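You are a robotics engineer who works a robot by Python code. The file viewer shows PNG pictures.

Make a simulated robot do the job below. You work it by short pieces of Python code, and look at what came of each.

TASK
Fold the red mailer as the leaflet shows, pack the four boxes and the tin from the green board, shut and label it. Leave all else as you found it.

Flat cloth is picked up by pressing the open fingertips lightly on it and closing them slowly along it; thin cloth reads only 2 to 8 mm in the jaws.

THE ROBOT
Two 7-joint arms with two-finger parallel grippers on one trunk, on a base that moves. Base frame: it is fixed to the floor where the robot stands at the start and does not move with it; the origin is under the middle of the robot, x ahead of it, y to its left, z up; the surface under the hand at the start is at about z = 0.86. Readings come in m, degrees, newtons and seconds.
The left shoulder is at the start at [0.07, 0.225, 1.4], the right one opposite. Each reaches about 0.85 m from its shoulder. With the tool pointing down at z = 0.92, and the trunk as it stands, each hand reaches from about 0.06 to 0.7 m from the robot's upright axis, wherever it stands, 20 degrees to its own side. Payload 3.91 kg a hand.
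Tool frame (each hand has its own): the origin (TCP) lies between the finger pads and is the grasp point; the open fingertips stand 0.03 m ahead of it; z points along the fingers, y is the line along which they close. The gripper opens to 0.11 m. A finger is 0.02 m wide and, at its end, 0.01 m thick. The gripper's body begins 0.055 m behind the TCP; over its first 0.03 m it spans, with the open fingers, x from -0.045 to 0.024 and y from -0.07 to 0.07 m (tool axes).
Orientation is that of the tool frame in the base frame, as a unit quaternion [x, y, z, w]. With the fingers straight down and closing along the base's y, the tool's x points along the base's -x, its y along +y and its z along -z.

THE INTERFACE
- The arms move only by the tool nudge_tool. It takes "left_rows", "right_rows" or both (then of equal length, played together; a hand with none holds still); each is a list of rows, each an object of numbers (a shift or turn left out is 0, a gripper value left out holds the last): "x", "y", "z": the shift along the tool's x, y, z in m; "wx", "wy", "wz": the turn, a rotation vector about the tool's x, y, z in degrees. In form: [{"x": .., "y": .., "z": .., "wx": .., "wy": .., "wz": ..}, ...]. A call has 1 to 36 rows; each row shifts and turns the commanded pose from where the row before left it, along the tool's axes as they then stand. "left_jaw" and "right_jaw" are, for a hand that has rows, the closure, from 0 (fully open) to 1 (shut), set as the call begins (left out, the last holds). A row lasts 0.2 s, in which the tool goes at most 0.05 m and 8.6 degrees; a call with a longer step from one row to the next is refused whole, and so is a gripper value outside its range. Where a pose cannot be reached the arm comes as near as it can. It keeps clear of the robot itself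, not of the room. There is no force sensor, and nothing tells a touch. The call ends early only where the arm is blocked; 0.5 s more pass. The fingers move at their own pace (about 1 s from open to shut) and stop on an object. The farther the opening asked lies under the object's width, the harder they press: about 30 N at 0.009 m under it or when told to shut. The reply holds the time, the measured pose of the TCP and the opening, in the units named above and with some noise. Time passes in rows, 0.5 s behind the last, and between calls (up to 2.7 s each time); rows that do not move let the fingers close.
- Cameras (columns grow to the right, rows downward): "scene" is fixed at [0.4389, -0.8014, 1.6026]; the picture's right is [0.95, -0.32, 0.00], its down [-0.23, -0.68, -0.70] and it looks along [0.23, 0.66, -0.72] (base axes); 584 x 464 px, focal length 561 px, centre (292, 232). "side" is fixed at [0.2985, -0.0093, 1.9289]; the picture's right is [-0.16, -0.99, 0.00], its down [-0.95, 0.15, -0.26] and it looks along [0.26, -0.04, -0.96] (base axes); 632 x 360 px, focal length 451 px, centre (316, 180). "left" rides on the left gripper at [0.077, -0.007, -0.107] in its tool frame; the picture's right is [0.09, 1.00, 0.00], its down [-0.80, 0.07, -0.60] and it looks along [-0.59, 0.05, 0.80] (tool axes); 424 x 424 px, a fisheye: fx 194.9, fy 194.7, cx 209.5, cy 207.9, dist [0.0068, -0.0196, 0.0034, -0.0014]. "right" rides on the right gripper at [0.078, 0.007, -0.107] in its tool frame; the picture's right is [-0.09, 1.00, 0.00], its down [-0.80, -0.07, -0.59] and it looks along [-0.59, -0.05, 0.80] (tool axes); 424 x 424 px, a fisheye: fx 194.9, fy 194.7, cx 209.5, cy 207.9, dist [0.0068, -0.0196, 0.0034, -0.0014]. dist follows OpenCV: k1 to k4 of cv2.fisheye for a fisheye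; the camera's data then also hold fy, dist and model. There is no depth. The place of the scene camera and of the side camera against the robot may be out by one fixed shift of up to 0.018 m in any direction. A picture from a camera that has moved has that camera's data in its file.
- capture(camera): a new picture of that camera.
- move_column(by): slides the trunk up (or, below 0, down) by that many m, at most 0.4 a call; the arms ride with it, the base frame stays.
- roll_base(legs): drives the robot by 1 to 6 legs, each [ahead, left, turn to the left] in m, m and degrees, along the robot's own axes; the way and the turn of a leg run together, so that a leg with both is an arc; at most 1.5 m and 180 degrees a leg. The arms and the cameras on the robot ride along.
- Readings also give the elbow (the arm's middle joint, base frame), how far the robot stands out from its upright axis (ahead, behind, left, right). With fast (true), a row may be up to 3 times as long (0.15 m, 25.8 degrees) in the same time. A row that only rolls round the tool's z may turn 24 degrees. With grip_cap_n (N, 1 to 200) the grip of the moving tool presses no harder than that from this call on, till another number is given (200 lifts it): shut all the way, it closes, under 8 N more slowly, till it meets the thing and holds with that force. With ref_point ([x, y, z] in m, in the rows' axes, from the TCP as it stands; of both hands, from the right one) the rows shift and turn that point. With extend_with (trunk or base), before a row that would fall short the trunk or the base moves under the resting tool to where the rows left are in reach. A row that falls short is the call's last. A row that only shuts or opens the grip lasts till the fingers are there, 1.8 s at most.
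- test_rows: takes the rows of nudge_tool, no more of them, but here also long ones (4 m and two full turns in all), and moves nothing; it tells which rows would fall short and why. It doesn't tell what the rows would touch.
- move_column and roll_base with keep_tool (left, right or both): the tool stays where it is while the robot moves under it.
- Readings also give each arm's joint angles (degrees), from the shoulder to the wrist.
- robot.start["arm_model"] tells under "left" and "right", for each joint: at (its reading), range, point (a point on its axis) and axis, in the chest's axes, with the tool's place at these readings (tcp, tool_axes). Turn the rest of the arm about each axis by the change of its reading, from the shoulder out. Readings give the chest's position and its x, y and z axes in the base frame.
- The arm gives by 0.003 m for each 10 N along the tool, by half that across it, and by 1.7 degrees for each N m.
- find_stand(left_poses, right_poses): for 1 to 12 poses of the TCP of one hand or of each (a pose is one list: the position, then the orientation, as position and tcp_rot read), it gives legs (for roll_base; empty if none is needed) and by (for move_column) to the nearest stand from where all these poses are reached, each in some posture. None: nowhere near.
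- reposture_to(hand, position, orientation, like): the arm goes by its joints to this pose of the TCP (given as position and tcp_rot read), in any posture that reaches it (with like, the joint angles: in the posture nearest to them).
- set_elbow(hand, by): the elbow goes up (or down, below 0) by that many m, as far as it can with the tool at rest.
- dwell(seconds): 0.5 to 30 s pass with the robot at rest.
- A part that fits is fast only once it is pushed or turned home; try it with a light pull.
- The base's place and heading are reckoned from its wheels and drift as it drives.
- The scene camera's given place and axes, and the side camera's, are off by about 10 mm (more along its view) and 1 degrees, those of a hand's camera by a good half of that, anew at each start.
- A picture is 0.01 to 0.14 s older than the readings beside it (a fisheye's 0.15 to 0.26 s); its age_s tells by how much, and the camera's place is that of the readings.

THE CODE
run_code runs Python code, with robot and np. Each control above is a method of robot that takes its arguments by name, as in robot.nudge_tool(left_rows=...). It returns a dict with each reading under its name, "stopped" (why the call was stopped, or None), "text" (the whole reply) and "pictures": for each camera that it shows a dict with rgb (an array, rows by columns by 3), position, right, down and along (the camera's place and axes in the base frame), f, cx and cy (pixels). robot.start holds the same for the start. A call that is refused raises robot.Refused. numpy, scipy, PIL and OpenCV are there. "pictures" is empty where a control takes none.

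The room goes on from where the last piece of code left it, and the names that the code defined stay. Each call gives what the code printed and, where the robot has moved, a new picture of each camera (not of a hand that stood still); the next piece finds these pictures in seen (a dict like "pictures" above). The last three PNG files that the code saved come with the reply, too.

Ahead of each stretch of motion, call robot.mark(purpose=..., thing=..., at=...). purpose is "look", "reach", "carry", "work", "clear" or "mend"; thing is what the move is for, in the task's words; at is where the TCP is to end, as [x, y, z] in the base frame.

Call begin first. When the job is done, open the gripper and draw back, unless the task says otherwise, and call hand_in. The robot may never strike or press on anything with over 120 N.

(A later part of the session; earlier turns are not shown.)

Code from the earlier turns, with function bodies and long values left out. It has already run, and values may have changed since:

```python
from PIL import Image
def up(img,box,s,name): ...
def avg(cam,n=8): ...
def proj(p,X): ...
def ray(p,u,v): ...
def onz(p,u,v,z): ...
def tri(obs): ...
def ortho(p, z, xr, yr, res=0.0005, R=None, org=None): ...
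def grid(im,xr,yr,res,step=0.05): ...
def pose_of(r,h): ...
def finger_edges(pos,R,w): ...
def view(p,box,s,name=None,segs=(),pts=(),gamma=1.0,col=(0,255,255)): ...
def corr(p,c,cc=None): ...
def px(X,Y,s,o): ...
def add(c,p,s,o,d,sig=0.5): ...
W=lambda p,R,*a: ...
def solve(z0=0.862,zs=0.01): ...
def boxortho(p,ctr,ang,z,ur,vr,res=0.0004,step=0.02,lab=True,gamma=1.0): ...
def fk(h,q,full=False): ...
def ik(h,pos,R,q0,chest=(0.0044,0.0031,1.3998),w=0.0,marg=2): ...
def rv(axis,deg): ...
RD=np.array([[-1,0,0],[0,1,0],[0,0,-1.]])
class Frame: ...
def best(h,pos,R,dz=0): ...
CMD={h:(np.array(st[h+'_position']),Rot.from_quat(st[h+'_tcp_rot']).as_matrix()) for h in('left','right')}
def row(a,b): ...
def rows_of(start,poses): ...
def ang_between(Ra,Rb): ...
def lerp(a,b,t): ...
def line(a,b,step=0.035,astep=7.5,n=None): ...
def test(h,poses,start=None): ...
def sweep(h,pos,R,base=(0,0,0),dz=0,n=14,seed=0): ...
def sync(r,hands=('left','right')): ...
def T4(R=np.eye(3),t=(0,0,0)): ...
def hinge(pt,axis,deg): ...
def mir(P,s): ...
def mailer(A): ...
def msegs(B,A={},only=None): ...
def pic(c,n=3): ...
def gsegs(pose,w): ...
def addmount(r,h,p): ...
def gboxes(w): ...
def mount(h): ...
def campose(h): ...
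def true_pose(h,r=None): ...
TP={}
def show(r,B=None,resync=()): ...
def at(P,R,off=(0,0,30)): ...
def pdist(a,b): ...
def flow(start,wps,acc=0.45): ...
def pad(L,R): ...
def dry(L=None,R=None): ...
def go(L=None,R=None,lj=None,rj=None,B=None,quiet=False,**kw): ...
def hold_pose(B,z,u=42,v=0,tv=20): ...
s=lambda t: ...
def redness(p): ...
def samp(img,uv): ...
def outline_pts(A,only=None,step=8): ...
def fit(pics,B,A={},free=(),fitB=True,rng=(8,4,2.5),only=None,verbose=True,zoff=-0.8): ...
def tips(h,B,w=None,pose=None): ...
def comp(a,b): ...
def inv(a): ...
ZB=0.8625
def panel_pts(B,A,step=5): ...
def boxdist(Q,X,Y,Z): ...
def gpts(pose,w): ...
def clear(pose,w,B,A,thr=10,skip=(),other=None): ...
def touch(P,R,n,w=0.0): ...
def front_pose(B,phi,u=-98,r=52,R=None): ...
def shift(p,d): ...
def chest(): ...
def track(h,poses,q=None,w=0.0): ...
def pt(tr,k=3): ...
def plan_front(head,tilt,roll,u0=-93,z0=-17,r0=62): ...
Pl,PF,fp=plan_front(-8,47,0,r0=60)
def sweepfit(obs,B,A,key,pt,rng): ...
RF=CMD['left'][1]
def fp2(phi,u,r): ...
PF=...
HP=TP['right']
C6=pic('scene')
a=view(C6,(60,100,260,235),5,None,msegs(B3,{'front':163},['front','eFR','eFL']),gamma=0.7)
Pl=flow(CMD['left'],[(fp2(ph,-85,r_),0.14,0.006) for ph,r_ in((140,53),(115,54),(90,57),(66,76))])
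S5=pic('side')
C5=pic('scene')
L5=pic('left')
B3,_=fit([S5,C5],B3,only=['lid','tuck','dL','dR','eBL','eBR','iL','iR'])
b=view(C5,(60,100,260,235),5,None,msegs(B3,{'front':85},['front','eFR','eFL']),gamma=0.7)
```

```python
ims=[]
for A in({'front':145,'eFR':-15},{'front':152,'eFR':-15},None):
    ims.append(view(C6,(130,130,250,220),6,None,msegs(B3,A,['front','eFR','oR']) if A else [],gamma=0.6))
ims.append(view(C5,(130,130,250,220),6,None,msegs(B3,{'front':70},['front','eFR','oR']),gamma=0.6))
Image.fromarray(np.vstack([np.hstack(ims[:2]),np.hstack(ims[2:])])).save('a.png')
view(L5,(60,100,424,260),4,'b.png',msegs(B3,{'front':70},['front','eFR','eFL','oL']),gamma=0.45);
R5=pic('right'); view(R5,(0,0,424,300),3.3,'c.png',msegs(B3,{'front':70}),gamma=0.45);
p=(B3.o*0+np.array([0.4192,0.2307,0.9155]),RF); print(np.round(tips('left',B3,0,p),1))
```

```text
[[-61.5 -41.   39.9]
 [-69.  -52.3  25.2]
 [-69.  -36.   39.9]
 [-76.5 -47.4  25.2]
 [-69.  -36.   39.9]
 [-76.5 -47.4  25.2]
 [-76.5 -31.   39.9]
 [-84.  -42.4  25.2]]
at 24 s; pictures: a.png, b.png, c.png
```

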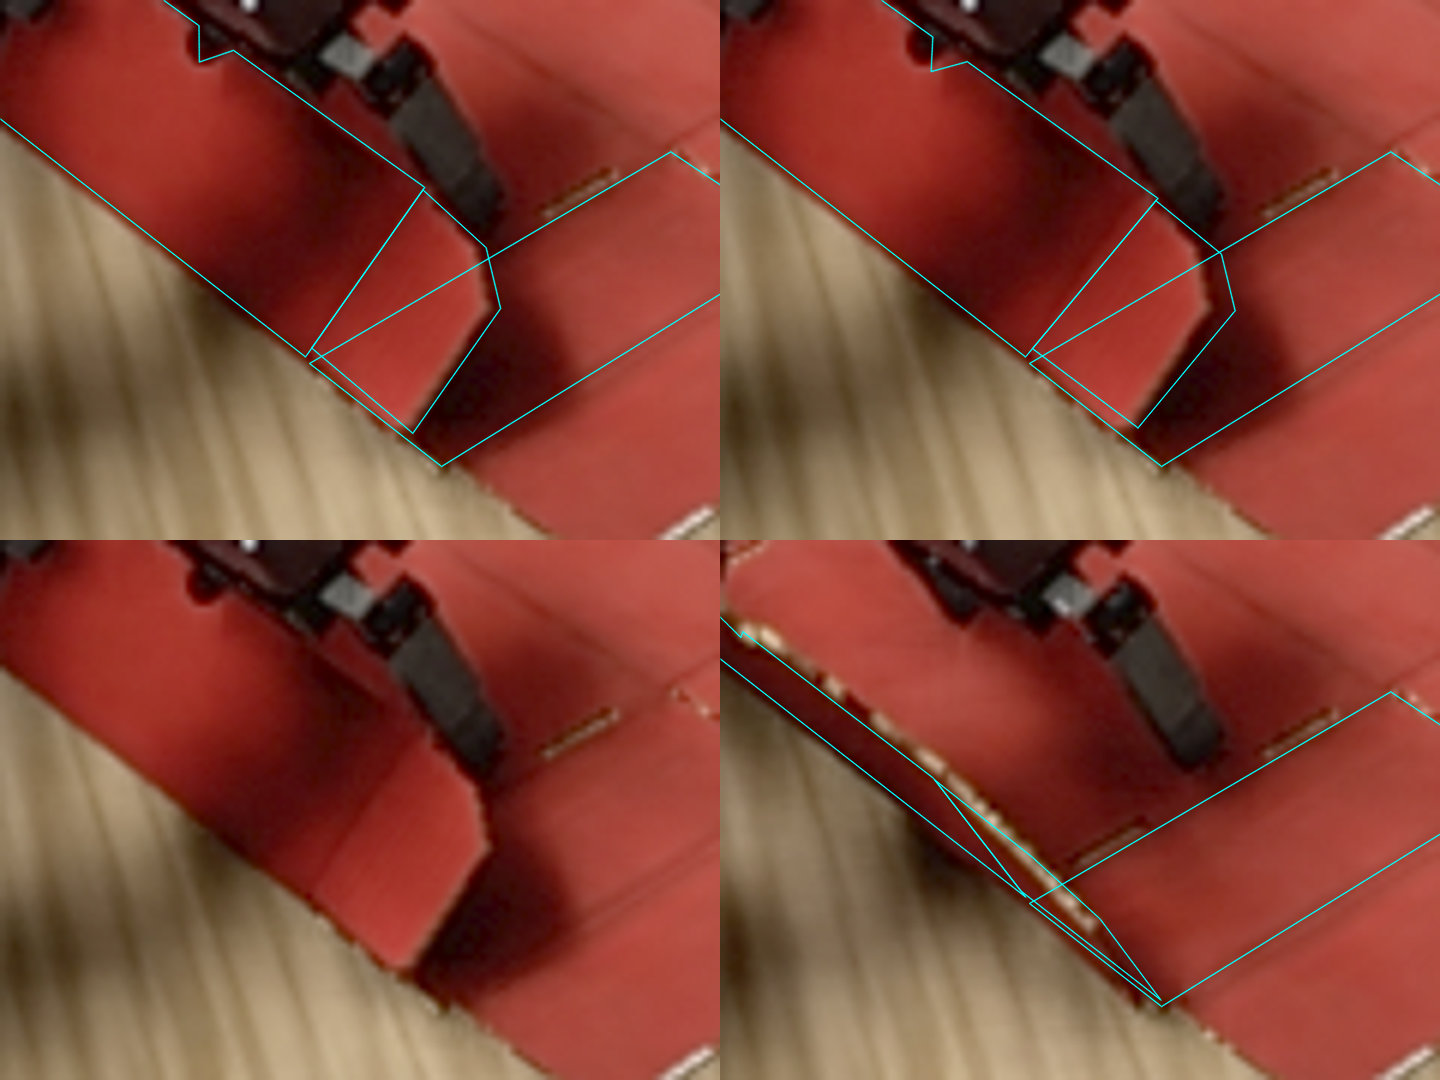

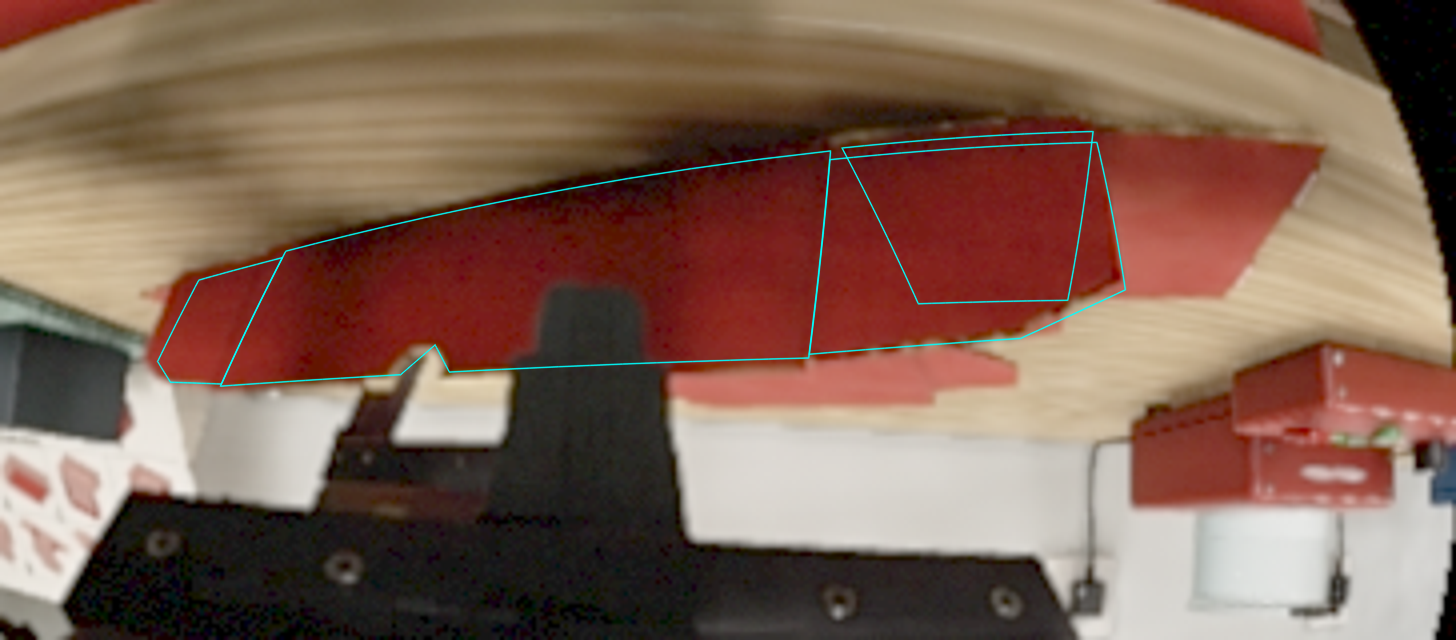

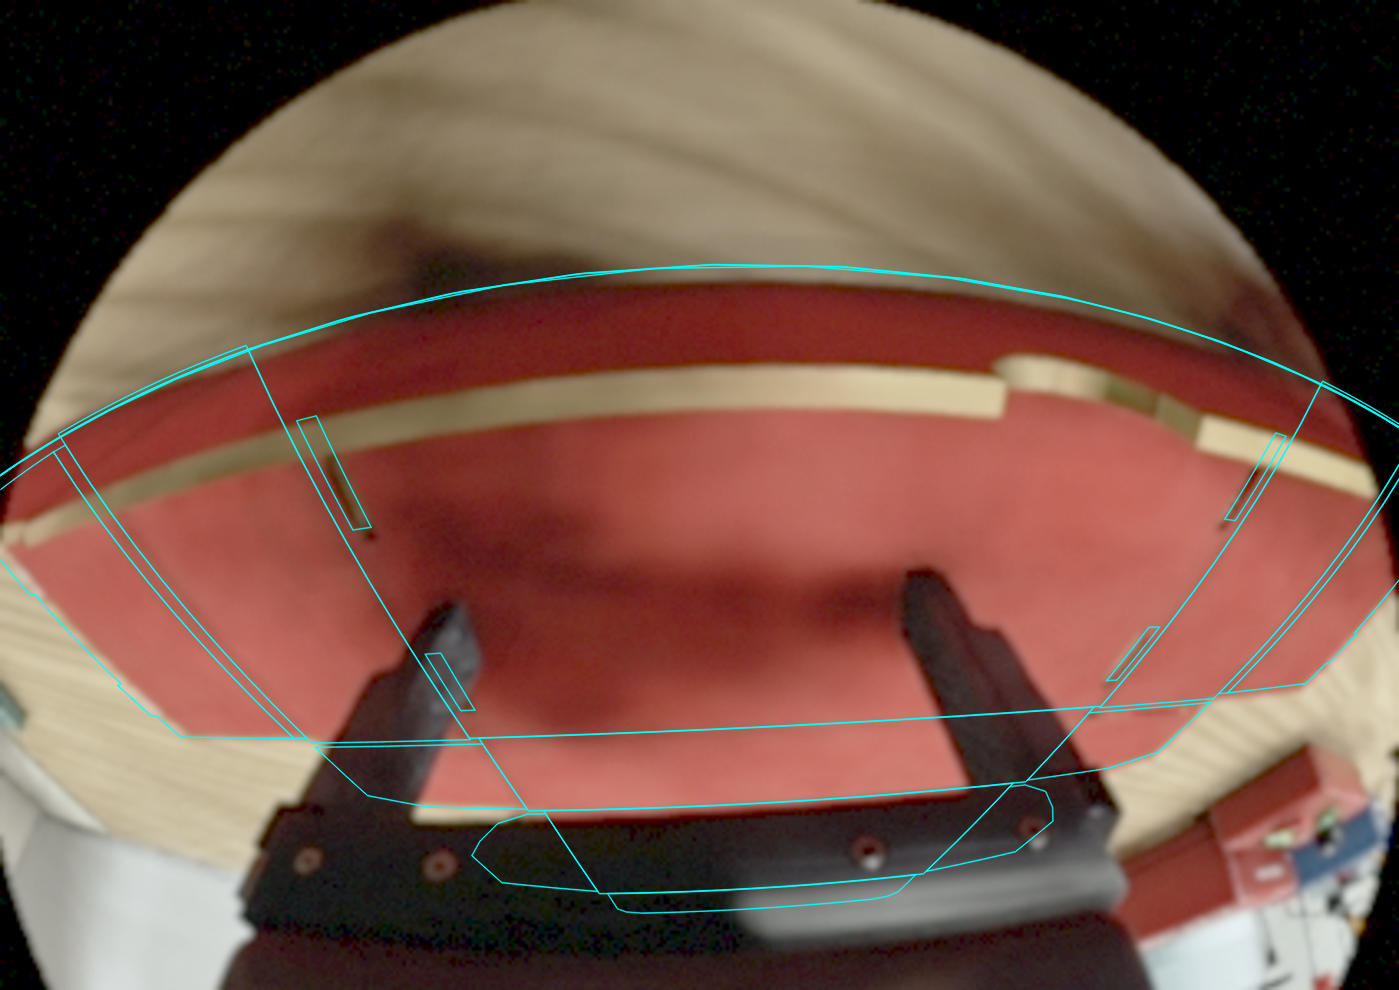

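```python
TB=3.0  # board thickness; model z=0 is the top face, hinges lie at mid-thickness
ZM=ZB-0.0015
B3=Frame(B3.o[0],B3.o[1],B3.ang,ZM)   # from here on box z=0 is the board's mid-plane
_fit=fit
def fit(*a,**k): k.setdefault('zoff',0.5); return _fit(*a,**k)
A={'front':71,'eFL':-8,'eFR':-8}
def chainT(B,*hs):
    M=np.eye(4)
    for h in hs: M=M@h
    return (B.o+B.M@M[:3,3]/1000,B.M@M[:3,:3])
def dustT(B,psi,lam,al,s=-1): return chainT(B,hinge((0,76,0),(1,0,0),psi),hinge((0,145,0),(1,0,0),lam),hinge((s*107.5,0,0),(0,-s,0),al))
# grasp in flap coordinates: tool along the flap toward its hinge, camera toward the front
def flapgrasp(vg,d,s=-1):
    Rg=B3.M.T@B3.R(0,-s*90)
    return (np.array([s*(107.5+d+30),vg,0])/1000,Rg)
VG=236
def pinch(B,psi,lam,al,d=20): return comp(dustT(B,psi,lam,al),flapgrasp(VG,d))
def padpose(B,u,v,z,tau,w,s=-1):
    # outer finger's pad tip corner at (u,v,z); tip leans inward by tau
    return at(B.p(u,v,z),B.R(0,-s*tau),(0,-s*w*500,30))
W1=0.05
hover=padpose(B3,-165.5-7,VG,9,4.5,W1)
via1=at(B3.p(-140,-70,115),rv([0,0,1],5)@rv([0,-1,0],35)@RD); via2=at(B3.p(-150,150,75),B3.R(0,4,8))
Pl=flow(CMD['left'],[(via1,0.2,0.04),(via2,0.22,0.05),(hover,0.15)])
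sched=[(0,0,52),(20,0,50),(45,0,45),(70,0,38),(90,-8,30),(110,-22,25),(125,-35,22),(140,-48,20)]
PP=[pinch(B3,*s_) for s_ in sched]
PL=[padpose(B3,-165,VG,-1,4.5,W1),padpose(B3,-157,VG,25,20,W1),padpose(B3,-143,VG,42,38,W1)]
print(len(Pl),dry(L=Pl+PL+PP))
for p in Pl: 
    c=clear(p,W1,B3,A,other=(TP['right'],0.11))
    if c: print(c)
for s_,p in zip(sched,PP):
    Ax=dict(A,back=s_[0],lid=s_[1],dL=s_[2]); print(s_,np.round(B3.inv(p[0])),clear(p,0.003,B3,Ax,thr=20,skip=[('tip','dL'),('fing','dL')],other=(TP['right'],0.11)),clear(TP['right'],0.11,B3,Ax,thr=15,skip=[('tip','base'),('fing','base')]))
dense=Pl+flow(Pl[-1],[(p,0.2) for p in PL+PP]); pt(track('left',dense),3)
```

```text
13 left hand would fall short: row 1, 2, 3, 4, 5, 6, 7, 8, 9, 10 (row 1: the arm would meet the robot's body; short by 0.007 m and 1.0 degrees; another posture of the arm reaches the last pose; with extend_with the robot looks for a place from which the rows are in reach)
{'tip/front': 8.2, 'tip/eFL': 9.1}
{'tip/table': 8.6}
(0, 0, 52) [-138.  236.   39.] {'tip/table': 9.6} {'tip/table': 3.3}
(20, 0, 50) [-140.  213.   91.] {} {'tip/table': 3.3}
(45, 0, 45) [-143.  164.  138.] {} {'tip/table': 3.3}
(70, 0, 38) [-147.  102.  161.] {} {'tip/table': 3.3}
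(90, -8, 30) [-151.   64.  163.] {} {'tip/table': 3.3}
(110, -22, 25) [-153.   34.  157.] {} {'tip/table': 3.3}
(125, -35, 22) [-154.   18.  148.] {} {'tip/table': 3.3}
(140, -48, 20) [-154.    3.  135.] {} {'box/lid': 8.4, 'tip/table': 3.3}
   [-19, 22, -64, 131, 74, -43, -21] 0.0 0.0
   [-24, -22, -30, 135, 83, -50, -75] 3.4 1.8
   [6, -22, -3, 109, 83, -66, -70] 20.8 10.3
   [45, -22, 32, 65, 83, -56, -76] 24.6 5.3
   [69, -9, 66, 25, 77, -31, -73] 0.0 0.0
   [69, -10, 71, 36, 79, -42, -84] 0.0 0.0
   [69, -6, 79, 38, 81, -57, -94] 0.0 0.0
   [65, -20, 80, 65, 77, -63, -108] 0.0 0.0
   [92, -22, 124, 92, 72, -51, -155] 0.0 0.0
   [104, -22, 145, 108, 56, -64, -171] 18.2 9.4
   [87, -22, 146, 105, -34, -114, -104] 42.2 6.5
   [79, -22, 146, 100, -25, -114, -129] 88.4 6.7
   [77, -22, 146, 98, -25, -114, -132] 92.8 7.7
at 24 s; pictures: scene, side
```

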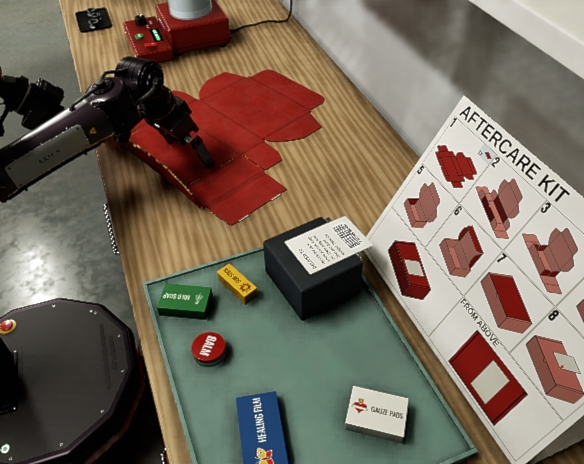

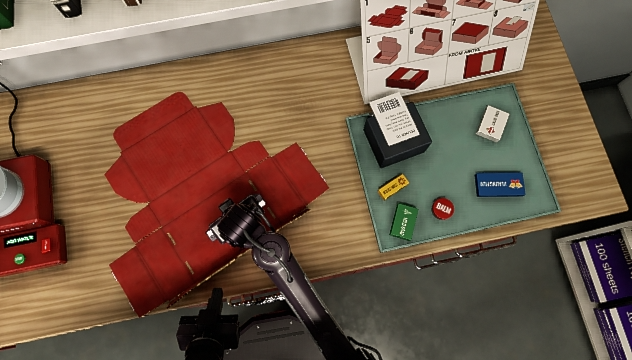

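```python
def tiltR(B,tu,tv,yaw=0):
    t=np.hypot(tu,tv); R=rv([0,0,1],B.ang+yaw)@RD
    return R if t<1e-6 else rv(B.u*tv-B.v*tu,t)@R
print(np.round(CMD['left'][1][:,2]@B3.M,2))
for (v1,t1,v2,t2) in [((-165,-75,95),(45,28,-25),(-150,130,70),(28,10,-5)),((-200,-70,90),(45,25,-25),(-165,130,70),(32,5,-5))]:
    via1=at(B3.p(*v1),tiltR(B3,*t1)); via2=at(B3.p(*v2),tiltR(B3,*t2))
    Pl=flow(CMD['left'],[(via1,0.2,0.04),(via2,0.22,0.05),(hover,0.15)])
    print(len(Pl),dry(L=Pl+PL+PP))
    for p in Pl: 
        c=clear(p,W1,B3,A,other=(TP['right'],0.11))
        if c: print(c)
    dense=Pl+flow(Pl[-1],[(p,0.2) for p in PL+PP]); pt(track('left',dense),3)
```

```text
[ 0.4   0.61 -0.68]
15 every row is in reach
{'tip/front': 6.3, 'tip/eFL': 7.1}
{'tip/eFL': 0.5}
{'tip/table': 8.6}
   [-19, 28, -64, 131, 65, -42, -9] 0.0 0.0
   [-13, 76, -55, 141, 25, -32, 66] 0.0 0.0
   [10, 75, -40, 126, -29, -24, 119] 0.0 0.0
   [37, 53, -43, 93, -66, -19, 128] 0.0 0.0
   [58, 35, -57, 57, -76, -21, 124] 0.0 0.0
   [68, 18, -64, 22, -74, -20, 111] 0.0 0.0
   [59, 33, -51, 44, -73, -8, 112] 0.0 0.0
   [52, 34, -47, 42, -66, 3, 104] 0.0 0.0
   [33, 50, -38, 83, -47, -7, 108] 0.0 0.0
   [16, 61, -35, 104, -21, -12, 98] 0.0 0.0
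   [1, 67, -38, 115, 8, -8, 77] 0.0 0.0
   [-7, 69, -42, 116, 25, 9, 57] 0.0 0.0
   [-10, 68, -47, 113, 28, 25, 43] 0.0 0.0
   [-10, 68, -47, 113, 28, 25, 43] 0.0 0.0
15 every row is in reach
{'tip/front': 5.2, 'tip/eFL': 6.1}
{'tip/eFL': 0.6}
{'tip/table': 8.6}
   [-18, 30, -65, 132, 65, -42, -8] 0.0 0.0
   [-15, 85, -54, 141, 24, -27, 75] 0.0 0.0
   [7, 81, -38, 124, -28, -13, 121] 0.0 0.0
   [39, 54, -44, 88, -67, -11, 126] 0.0 0.0
   [58, 35, -57, 55, -77, -19, 122] 0.0 0.0
   [68, 18, -64, 22, -74, -20, 111] 0.0 0.0
   [59, 33, -51, 44, -73, -8, 112] 0.0 0.0
   [52, 34, -47, 42, -66, 3, 104] 0.0 0.0
   [33, 50, -38, 83, -47, -7, 109] 0.0 0.0
   [16, 61, -36, 104, -21, -12, 98] 0.0 0.0
   [2, 67, -38, 115, 8, -8, 77] 0.0 0.0
   [-6, 69, -42, 116, 25, 9, 57] 0.0 0.0
   [-10, 68, -48, 113, 28, 25, 43] 0.0 0.0
   [-10, 68, -48, 113, 28, 25, 43] 0.0 0.0
at 24 s; pictures: scene, side
```

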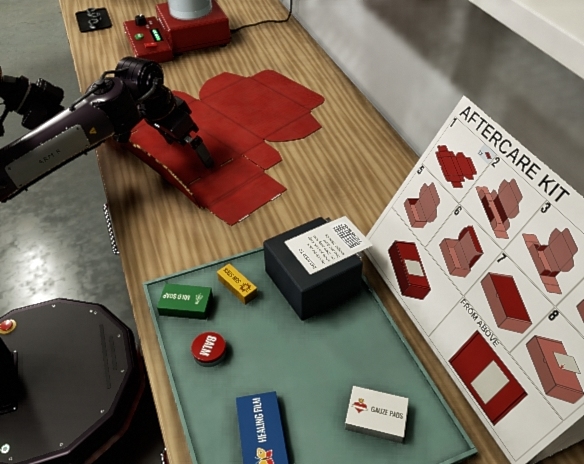

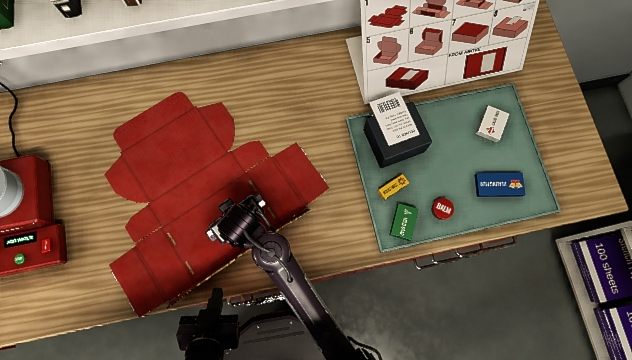

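```python
via0=shift(CMD['left'],(8,22,38))
via1=at(B3.p(-165,-45,118),tiltR(B3,42,26,-25)); via2=at(B3.p(-150,130,70),tiltR(B3,26,10,-5))
Pl=flow(CMD['left'],[(via0,0.2,0.02),(via1,0.2,0.04),(via2,0.22,0.05),(hover,0.15)])
t=dry(L=Pl+PL+PP); print(len(Pl),t)
print([clear(p,W1,B3,A,other=(TP['right'],0.11)) for p in Pl])
if t.startswith('every'):
    robot.mark(purpose='reach',thing='red mailer, lid flap',at=Pl[-1][0].tolist())
    r=go(L=Pl,lj=1-W1/0.11,B=B3)
    S6=pic('side');C6=pic('scene');L6=pic('left')
    print(np.round(tips('left',B3),1))
    view(L6,(60,30,380,260),4.5,'a.png',msegs(B3,A)+finger_edges(*TP['left'],r['left_gripper_width']),gamma=0.6)
    view(C6,(130,20,340,160),6,'b.png',msegs(B3,A)+finger_edges(*TP['left'],r['left_gripper_width']),gamma=0.6)
```

```text
15 left hand would fall short: row 1, 2, 3, 4 (row 1: the arm would meet the robot's body; short by 0.008 m and 0.0 degrees; another posture of the arm reaches the last pose; with extend_with the robot looks for a place from which the rows are in reach)
[{}, {}, {}, {}, {}, {}, {}, {}, {}, {}, {}, {}, {}, {}, {'tip/table': 8.6}]
at 24 s; pictures: scene, side
```

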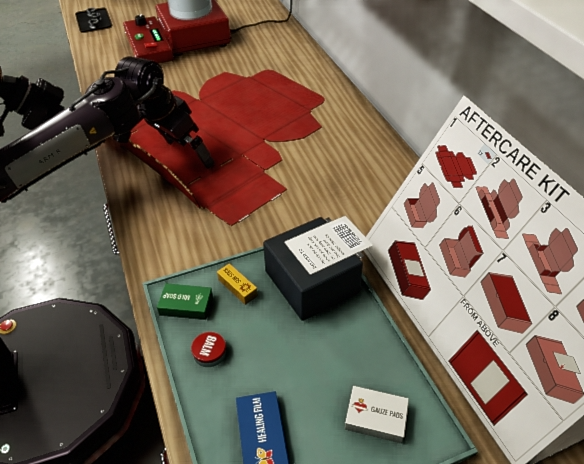

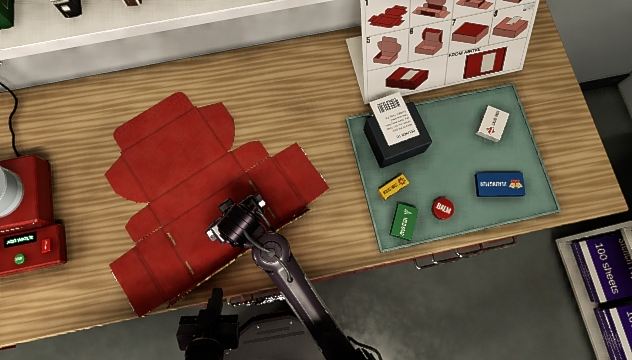

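```python
for d in[(20,35,25),(25,50,30),(15,60,25)]:
    via0=(shift(CMD['left'],d)[0],lerp(CMD['left'],via1,0.25)[1])
    Pl=flow(CMD['left'],[(via0,0.2,0.02),(via1,0.2,0.04),(via2,0.22,0.05),(hover,0.15)])
    t=dry(L=Pl+PL+PP); cl=[clear(p,W1,B3,A,other=(TP['right'],0.11)) for p in Pl]; print(len(Pl),t,cl)
    if t.startswith('every') and all(v>5 for c in cl for v in c.values()): break
else: t='no'
if t.startswith('every'):
    robot.mark(purpose='reach',thing='red mailer, lid flap',at=Pl[-1][0].tolist())
    r=go(L=Pl,lj=1-W1/0.11,B=B3)
    S6=pic('side');C6=pic('scene');L6=pic('left')
    print(np.round(tips('left',B3),1))
    view(L6,(60,30,380,260),4.5,'a.png',msegs(B3,A)+finger_edges(*TP['left'],r['left_gripper_width']),gamma=0.6)
    view(C6,(130,20,340,160),6,'b.png',msegs(B3,A)+finger_edges(*TP['left'],r['left_gripper_width']),gamma=0.6)
```

```text
14 every row is in reach [{'tip/front': 5.9, 'tip/eFL': 6.7}, {}, {}, {}, {}, {}, {}, {}, {}, {}, {}, {}, {}, {'tip/table': 8.6}]
left pos [0.6568 0.4171 0.9016] ('box', [-150.7, 234.8, 40.6]) err [-0.7 -1.2 -0.3] rot [-0.2 -0.   0.1] w 0.0501 q [64.9, 22.1, -57.2, 30.9, -77.5, -26.4, 113.9]
right pos [0.5227 0.1422 0.8951] ('box', [39.5, -4.7, 34.1]) err [-1.1  1.2  6.5] rot [ 0.6  0.1 -0.3] w 0.1098 q [6.0, -0.7, -25.2, 95.4, -17.2, -80.0, 14.4]
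t 28.9 chest [0.0356, 0.1534, 1.3214] base [0.0292, 0.1534, -0.1]
[[-114.4  244.7   13.3]
 [-114.3  224.7   13.4]
 [-123.3  244.7   12.6]
 [-123.3  224.7   12.7]
 [-173.3  244.6    8.7]
 [-173.3  224.6    8.7]
 [-182.3  244.6    7.9]
 [-182.2  224.6    8. ]]
at 29 s; pictures: scene, left, side, a.png, b.png
```

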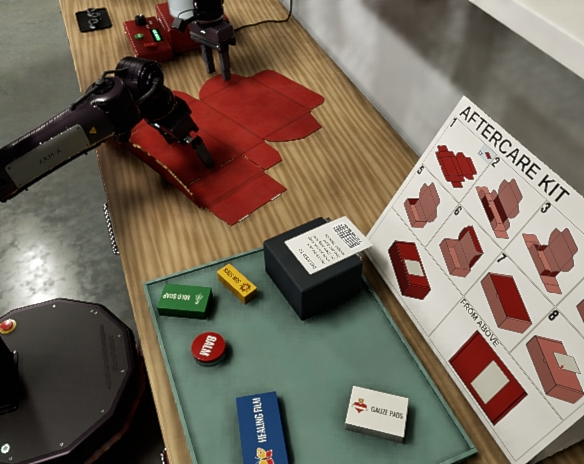

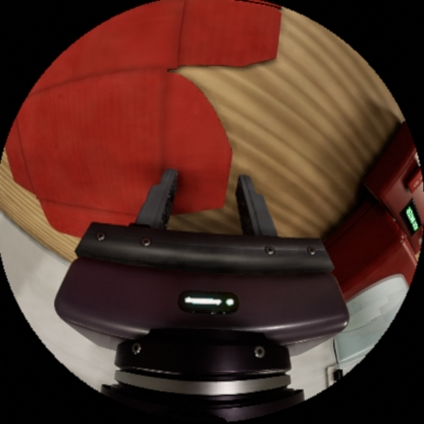

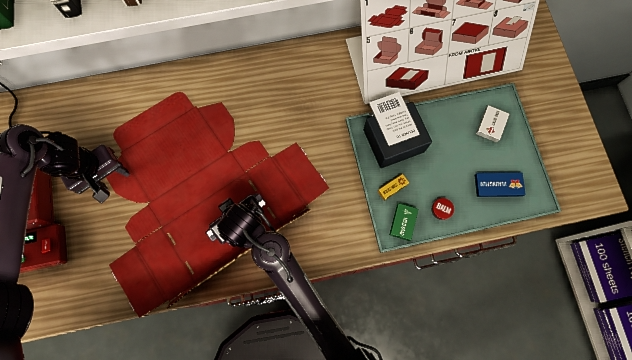

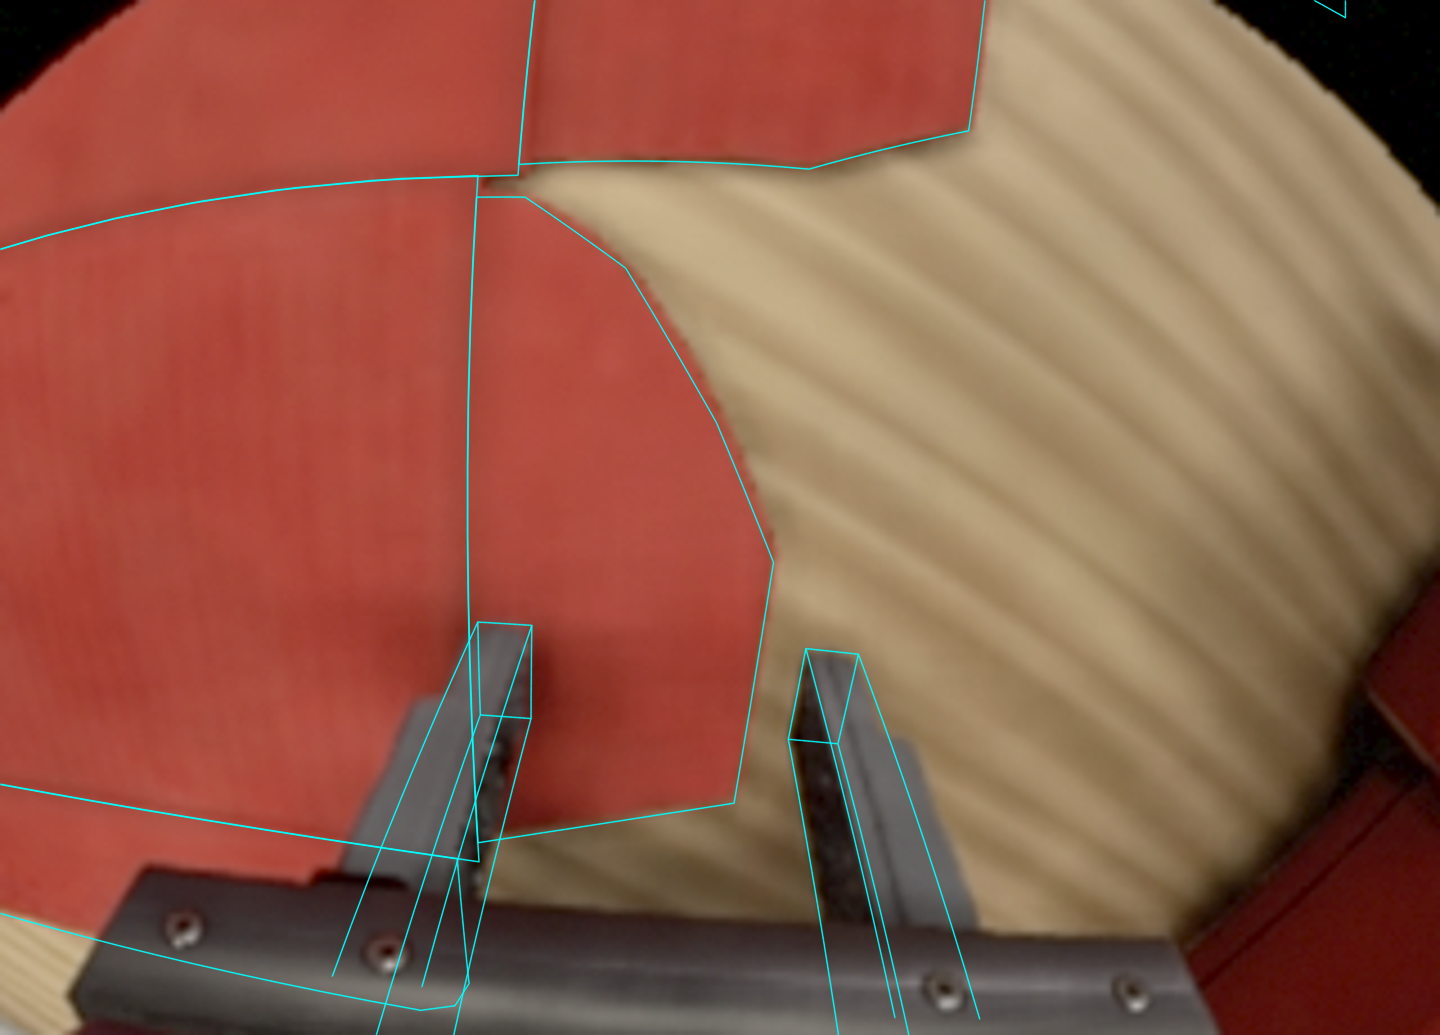

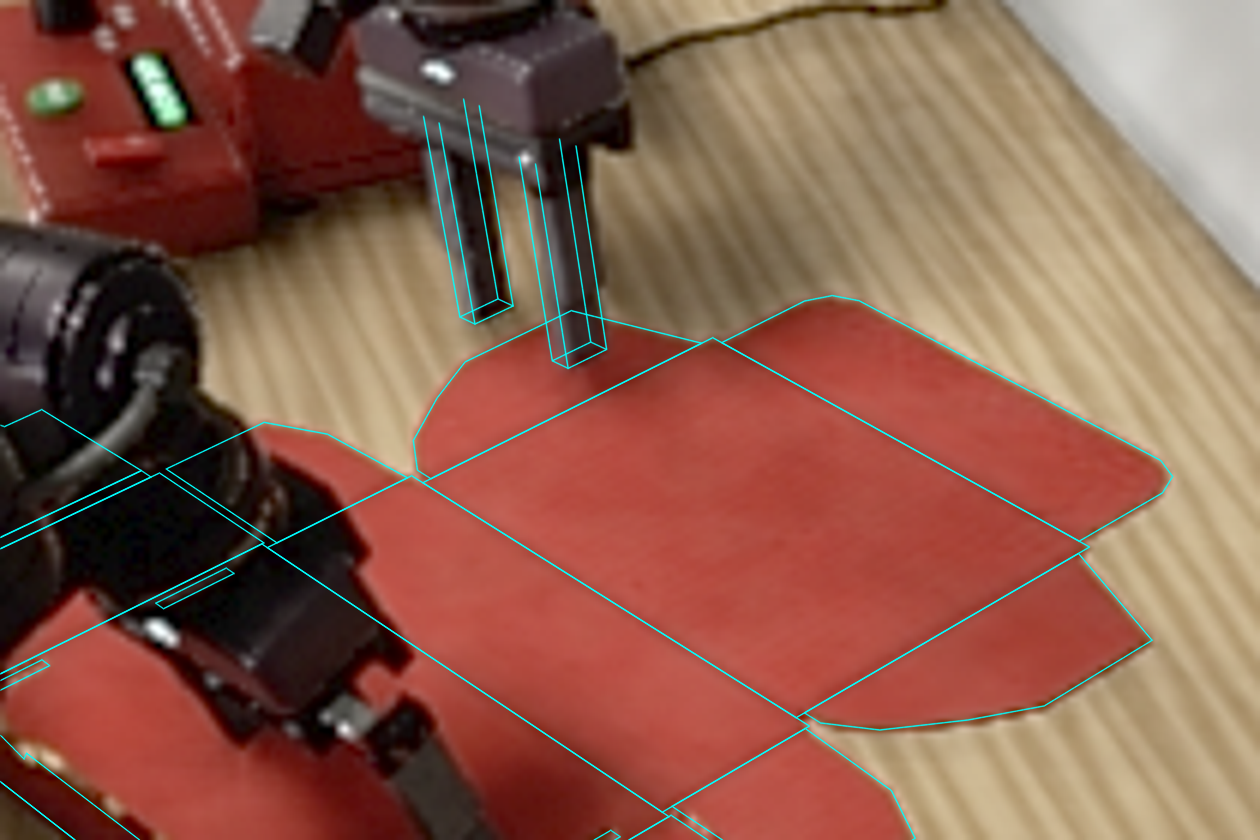

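```python
view(L6,(290,250,424,424),6,'b.png',[],gamma=0.7)
def arcpad(B,u0,v,rad,phi,tau,w,s=-1,zo=-0.8):
    a=np.radians(phi)
    return padpose(B,s*(u0+rad*np.cos(a)-zo*np.sin(a)),v,rad*np.sin(a)+zo*np.cos(a),tau,w,s)
Pl=flow(CMD['left'],[(padpose(B3,-170,VG,-1.8,4.5,W1),0.03,0.001),(padpose(B3,-161.5,VG,-1.8,4.5,W1),0.015)])
Pl+=flow(Pl[-1],[(arcpad(B3,107.5,VG,54,ph,4.5+ph*0.4,W1),0.04,0.002) for ph in(5,12,19,26)])
print(len(Pl))
robot.mark(purpose='work',thing='red mailer, lid flap',at=Pl[-1][0].tolist())
r=go(L=Pl,B=B3)
S7=pic('side');C7=pic('scene');L7=pic('left')
print(np.round(tips('left',B3),1)[4:6])
fe=finger_edges(*TP['left'],r['left_gripper_width'])
view(L7,(60,30,380,260),4.5,'a.png',msegs(B3,dict(A,dL=26)),gamma=0.6)
view(C7,(170,30,290,120),10,'c.png',[],gamma=0.6);
```

```text
13
left pos [0.6618 0.4056 0.9207] ('box', [-138.2, 234.3, 59.7]) err [ 1.8 -1.7  1.3] rot [ 0.1  0.1 -0. ] w 0.0501 q [60.8, 28.3, -50.9, 41.5, -76.9, -21.0, 114.7]
right pos [0.5235 0.1424 0.8942] ('box', [39.7, -3.9, 33.2]) err [-0.9  2.   5.6] rot [ 0.5  0.  -0.4] w 0.1099 q [6.0, -0.7, -25.2, 95.4, -17.1, -80.0, 14.5]
t 31.8 chest [0.0355, 0.1535, 1.3214] base [0.0292, 0.1534, -0.1]
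[[-154.7  244.4   24.3]
 [-154.7  224.4   24.3]]
at 32 s; pictures: scene, left, side, b.png, a.png, c.png
```

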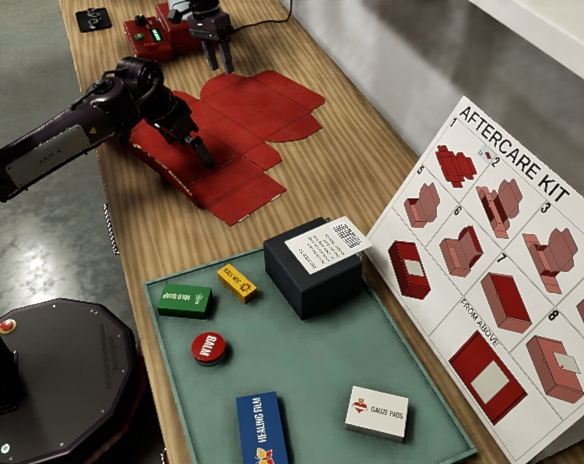

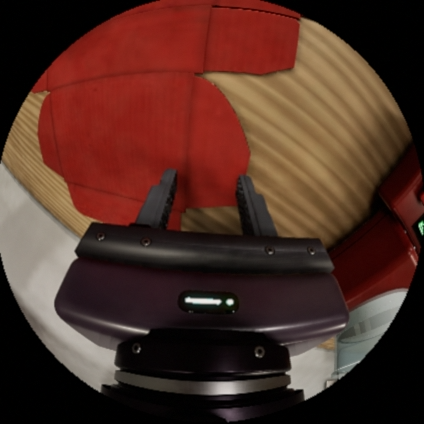

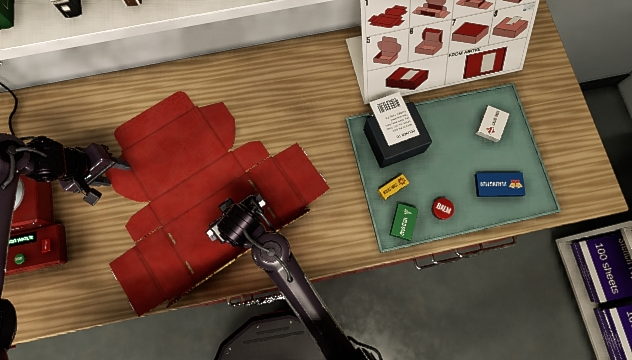

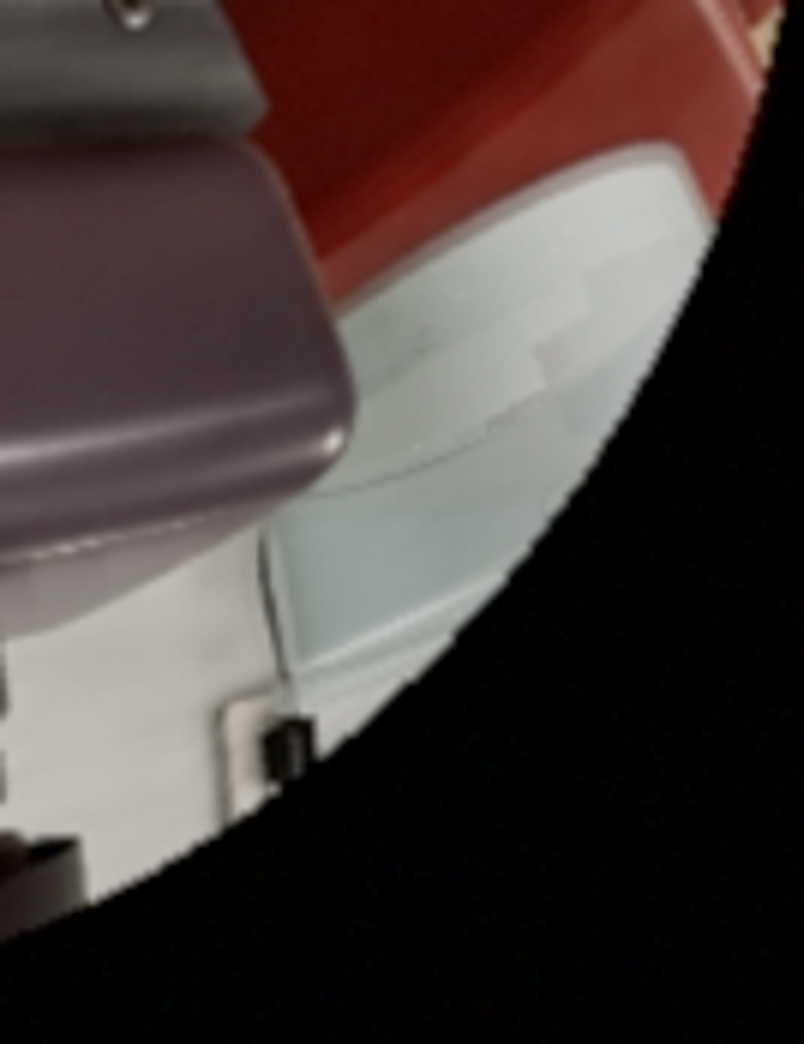

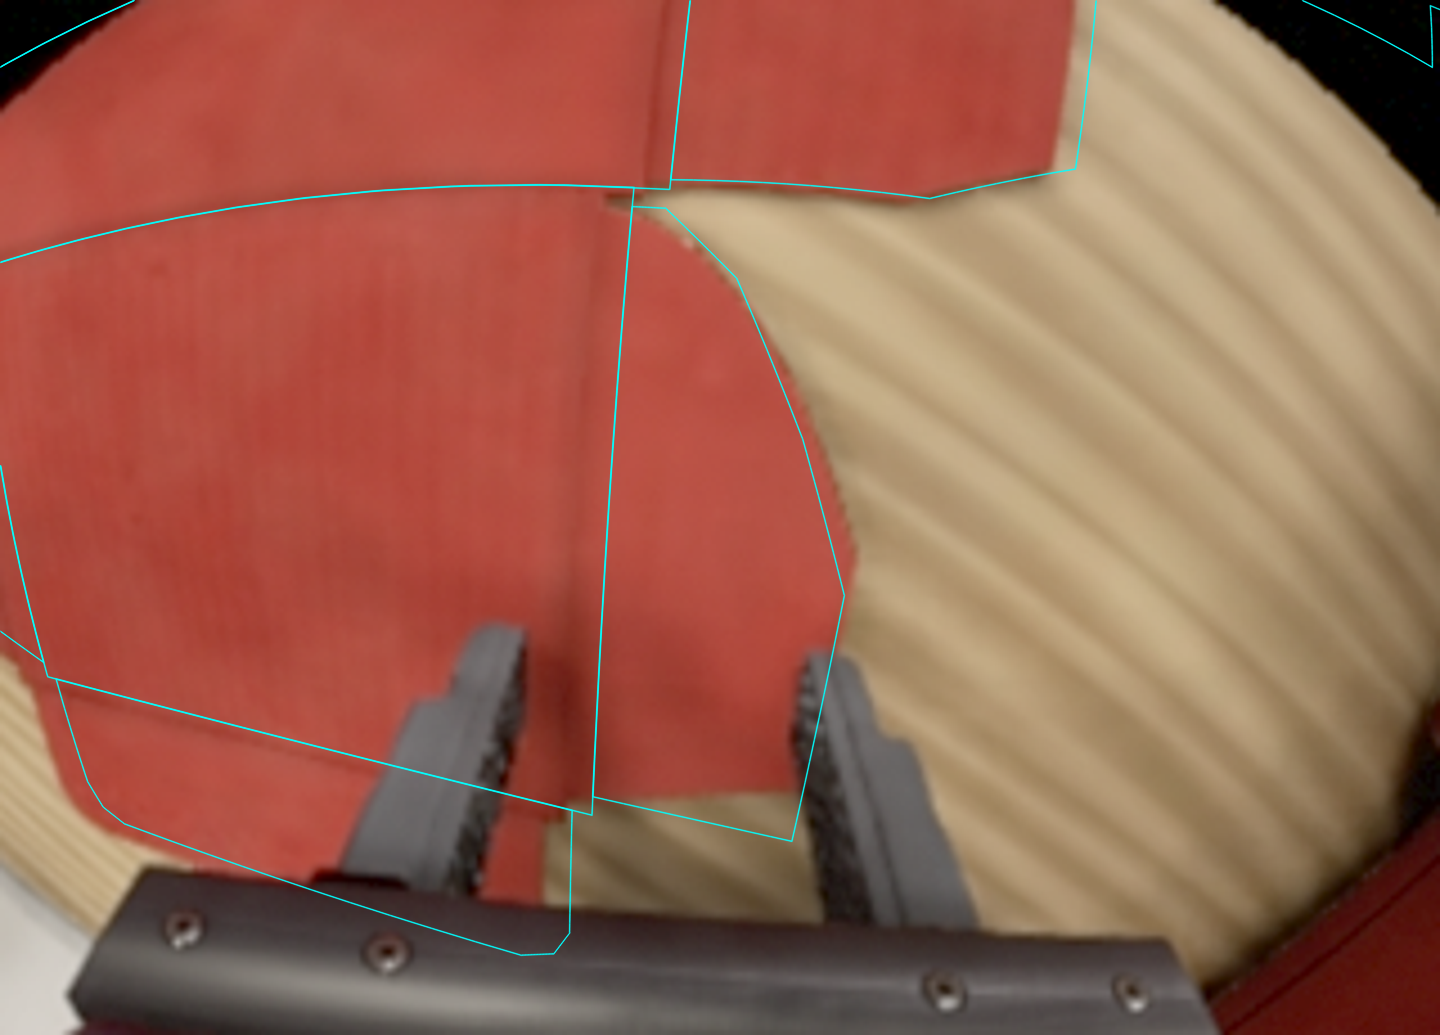

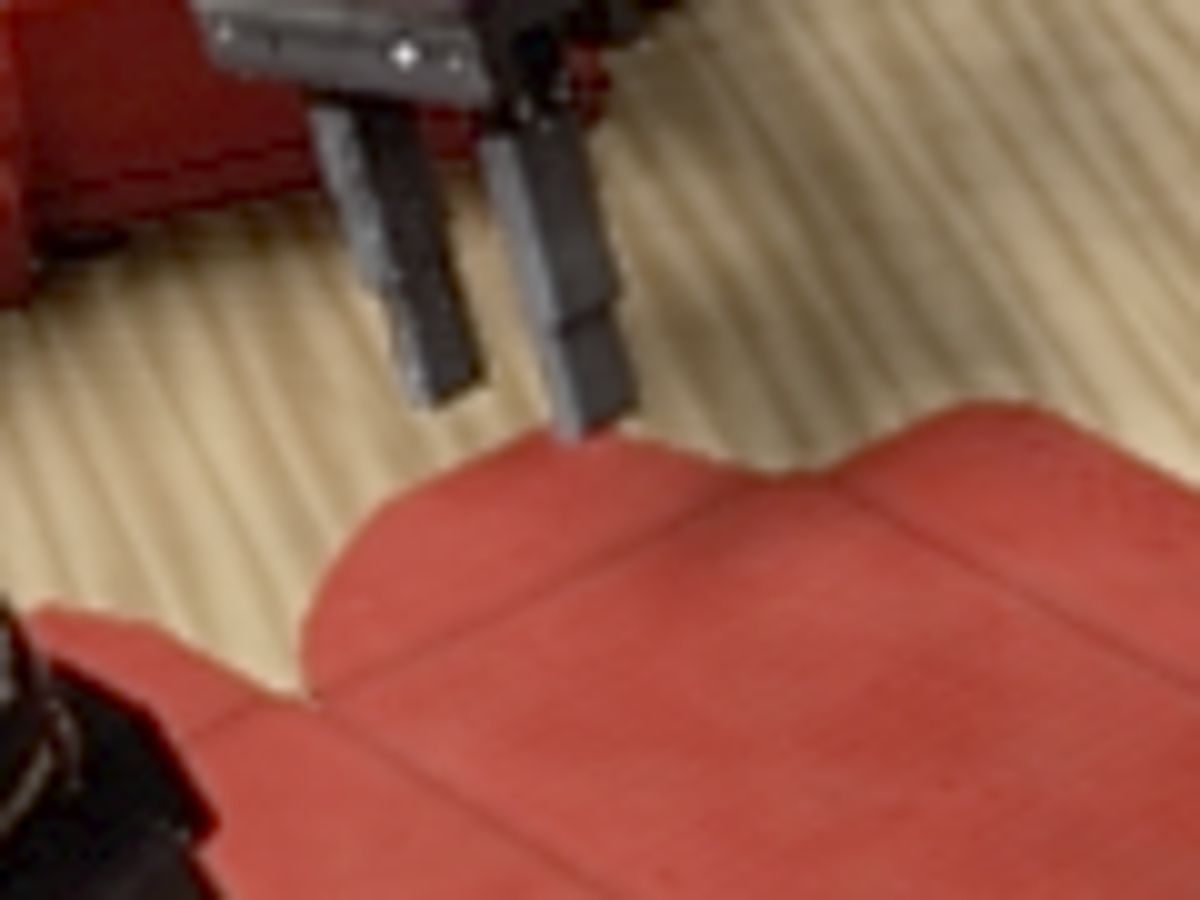

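```python
FLAT=['lid','tuck','dL','dR','eBL','eBR','iL','iR']
Bs,_=fit([S7,C7],B3,A,only=FLAT)
Bl,Al=fit([L7],Bs,A,free=('dL',),only=['lid','tuck','dL','dR','eBL'])
Bl6,_=fit([L6],B3,A,only=['lid','tuck','dL','dR','eBL'])
for b in(Bs,Bl,Bl6): print(np.round(B3.inv(b.p(-165.5,VG,0)),1))
print(np.round(tips('right',Bs),1)[1::2])
```

```text
fit [510.42 179.72  25.11] {} n [173, 139] med 0.28
fit [511.47 178.2   24.75] {'dL': np.float64(2.1)} n [73] med 2.16
fit [507.79 180.43  25.33] {} n [68] med 0.24
[-163.4  237.6    0. ]
[-160.1  238.9    0. ]
[-166.   234.9    0. ]
[[103.1   0.8   1.7]
 [ 94.1   0.3   1.7]
 [-15.6  -6.    1.6]
 [-24.6  -6.5   1.6]]
at 32 s; pictures: none, as the robot has not moved
```

```python
L7b=pic('left',4)
Bl,Al=fit([L7b],Bs,A,free=('dL',),only=['lid','tuck','dL','dR','eBL'],rng=(12,8,4,2.5))
view(L7b,(0,0,380,260),3.8,'a.png',msegs(Bs,A),gamma=0.6)
view(L7b,(0,0,380,260),3.8,'b.png',msegs(Bl,Al),gamma=0.6)
a=boxortho(S6,B3.o,B3.ang,ZB,(-0.2,0.2),(0.06,0.38),res=0.0005);b=boxortho(S7,B3.o,B3.ang,ZB,(-0.2,0.2),(0.06,0.38),res=0.0005)
Image.fromarray(np.hstack([a,b])).save('c.png')
```

```text
fit [511.41 178.22  24.74] {'dL': np.float64(2.2)} n [74] med 2.17
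at 32 s; pictures: a.png, b.png, c.png
```

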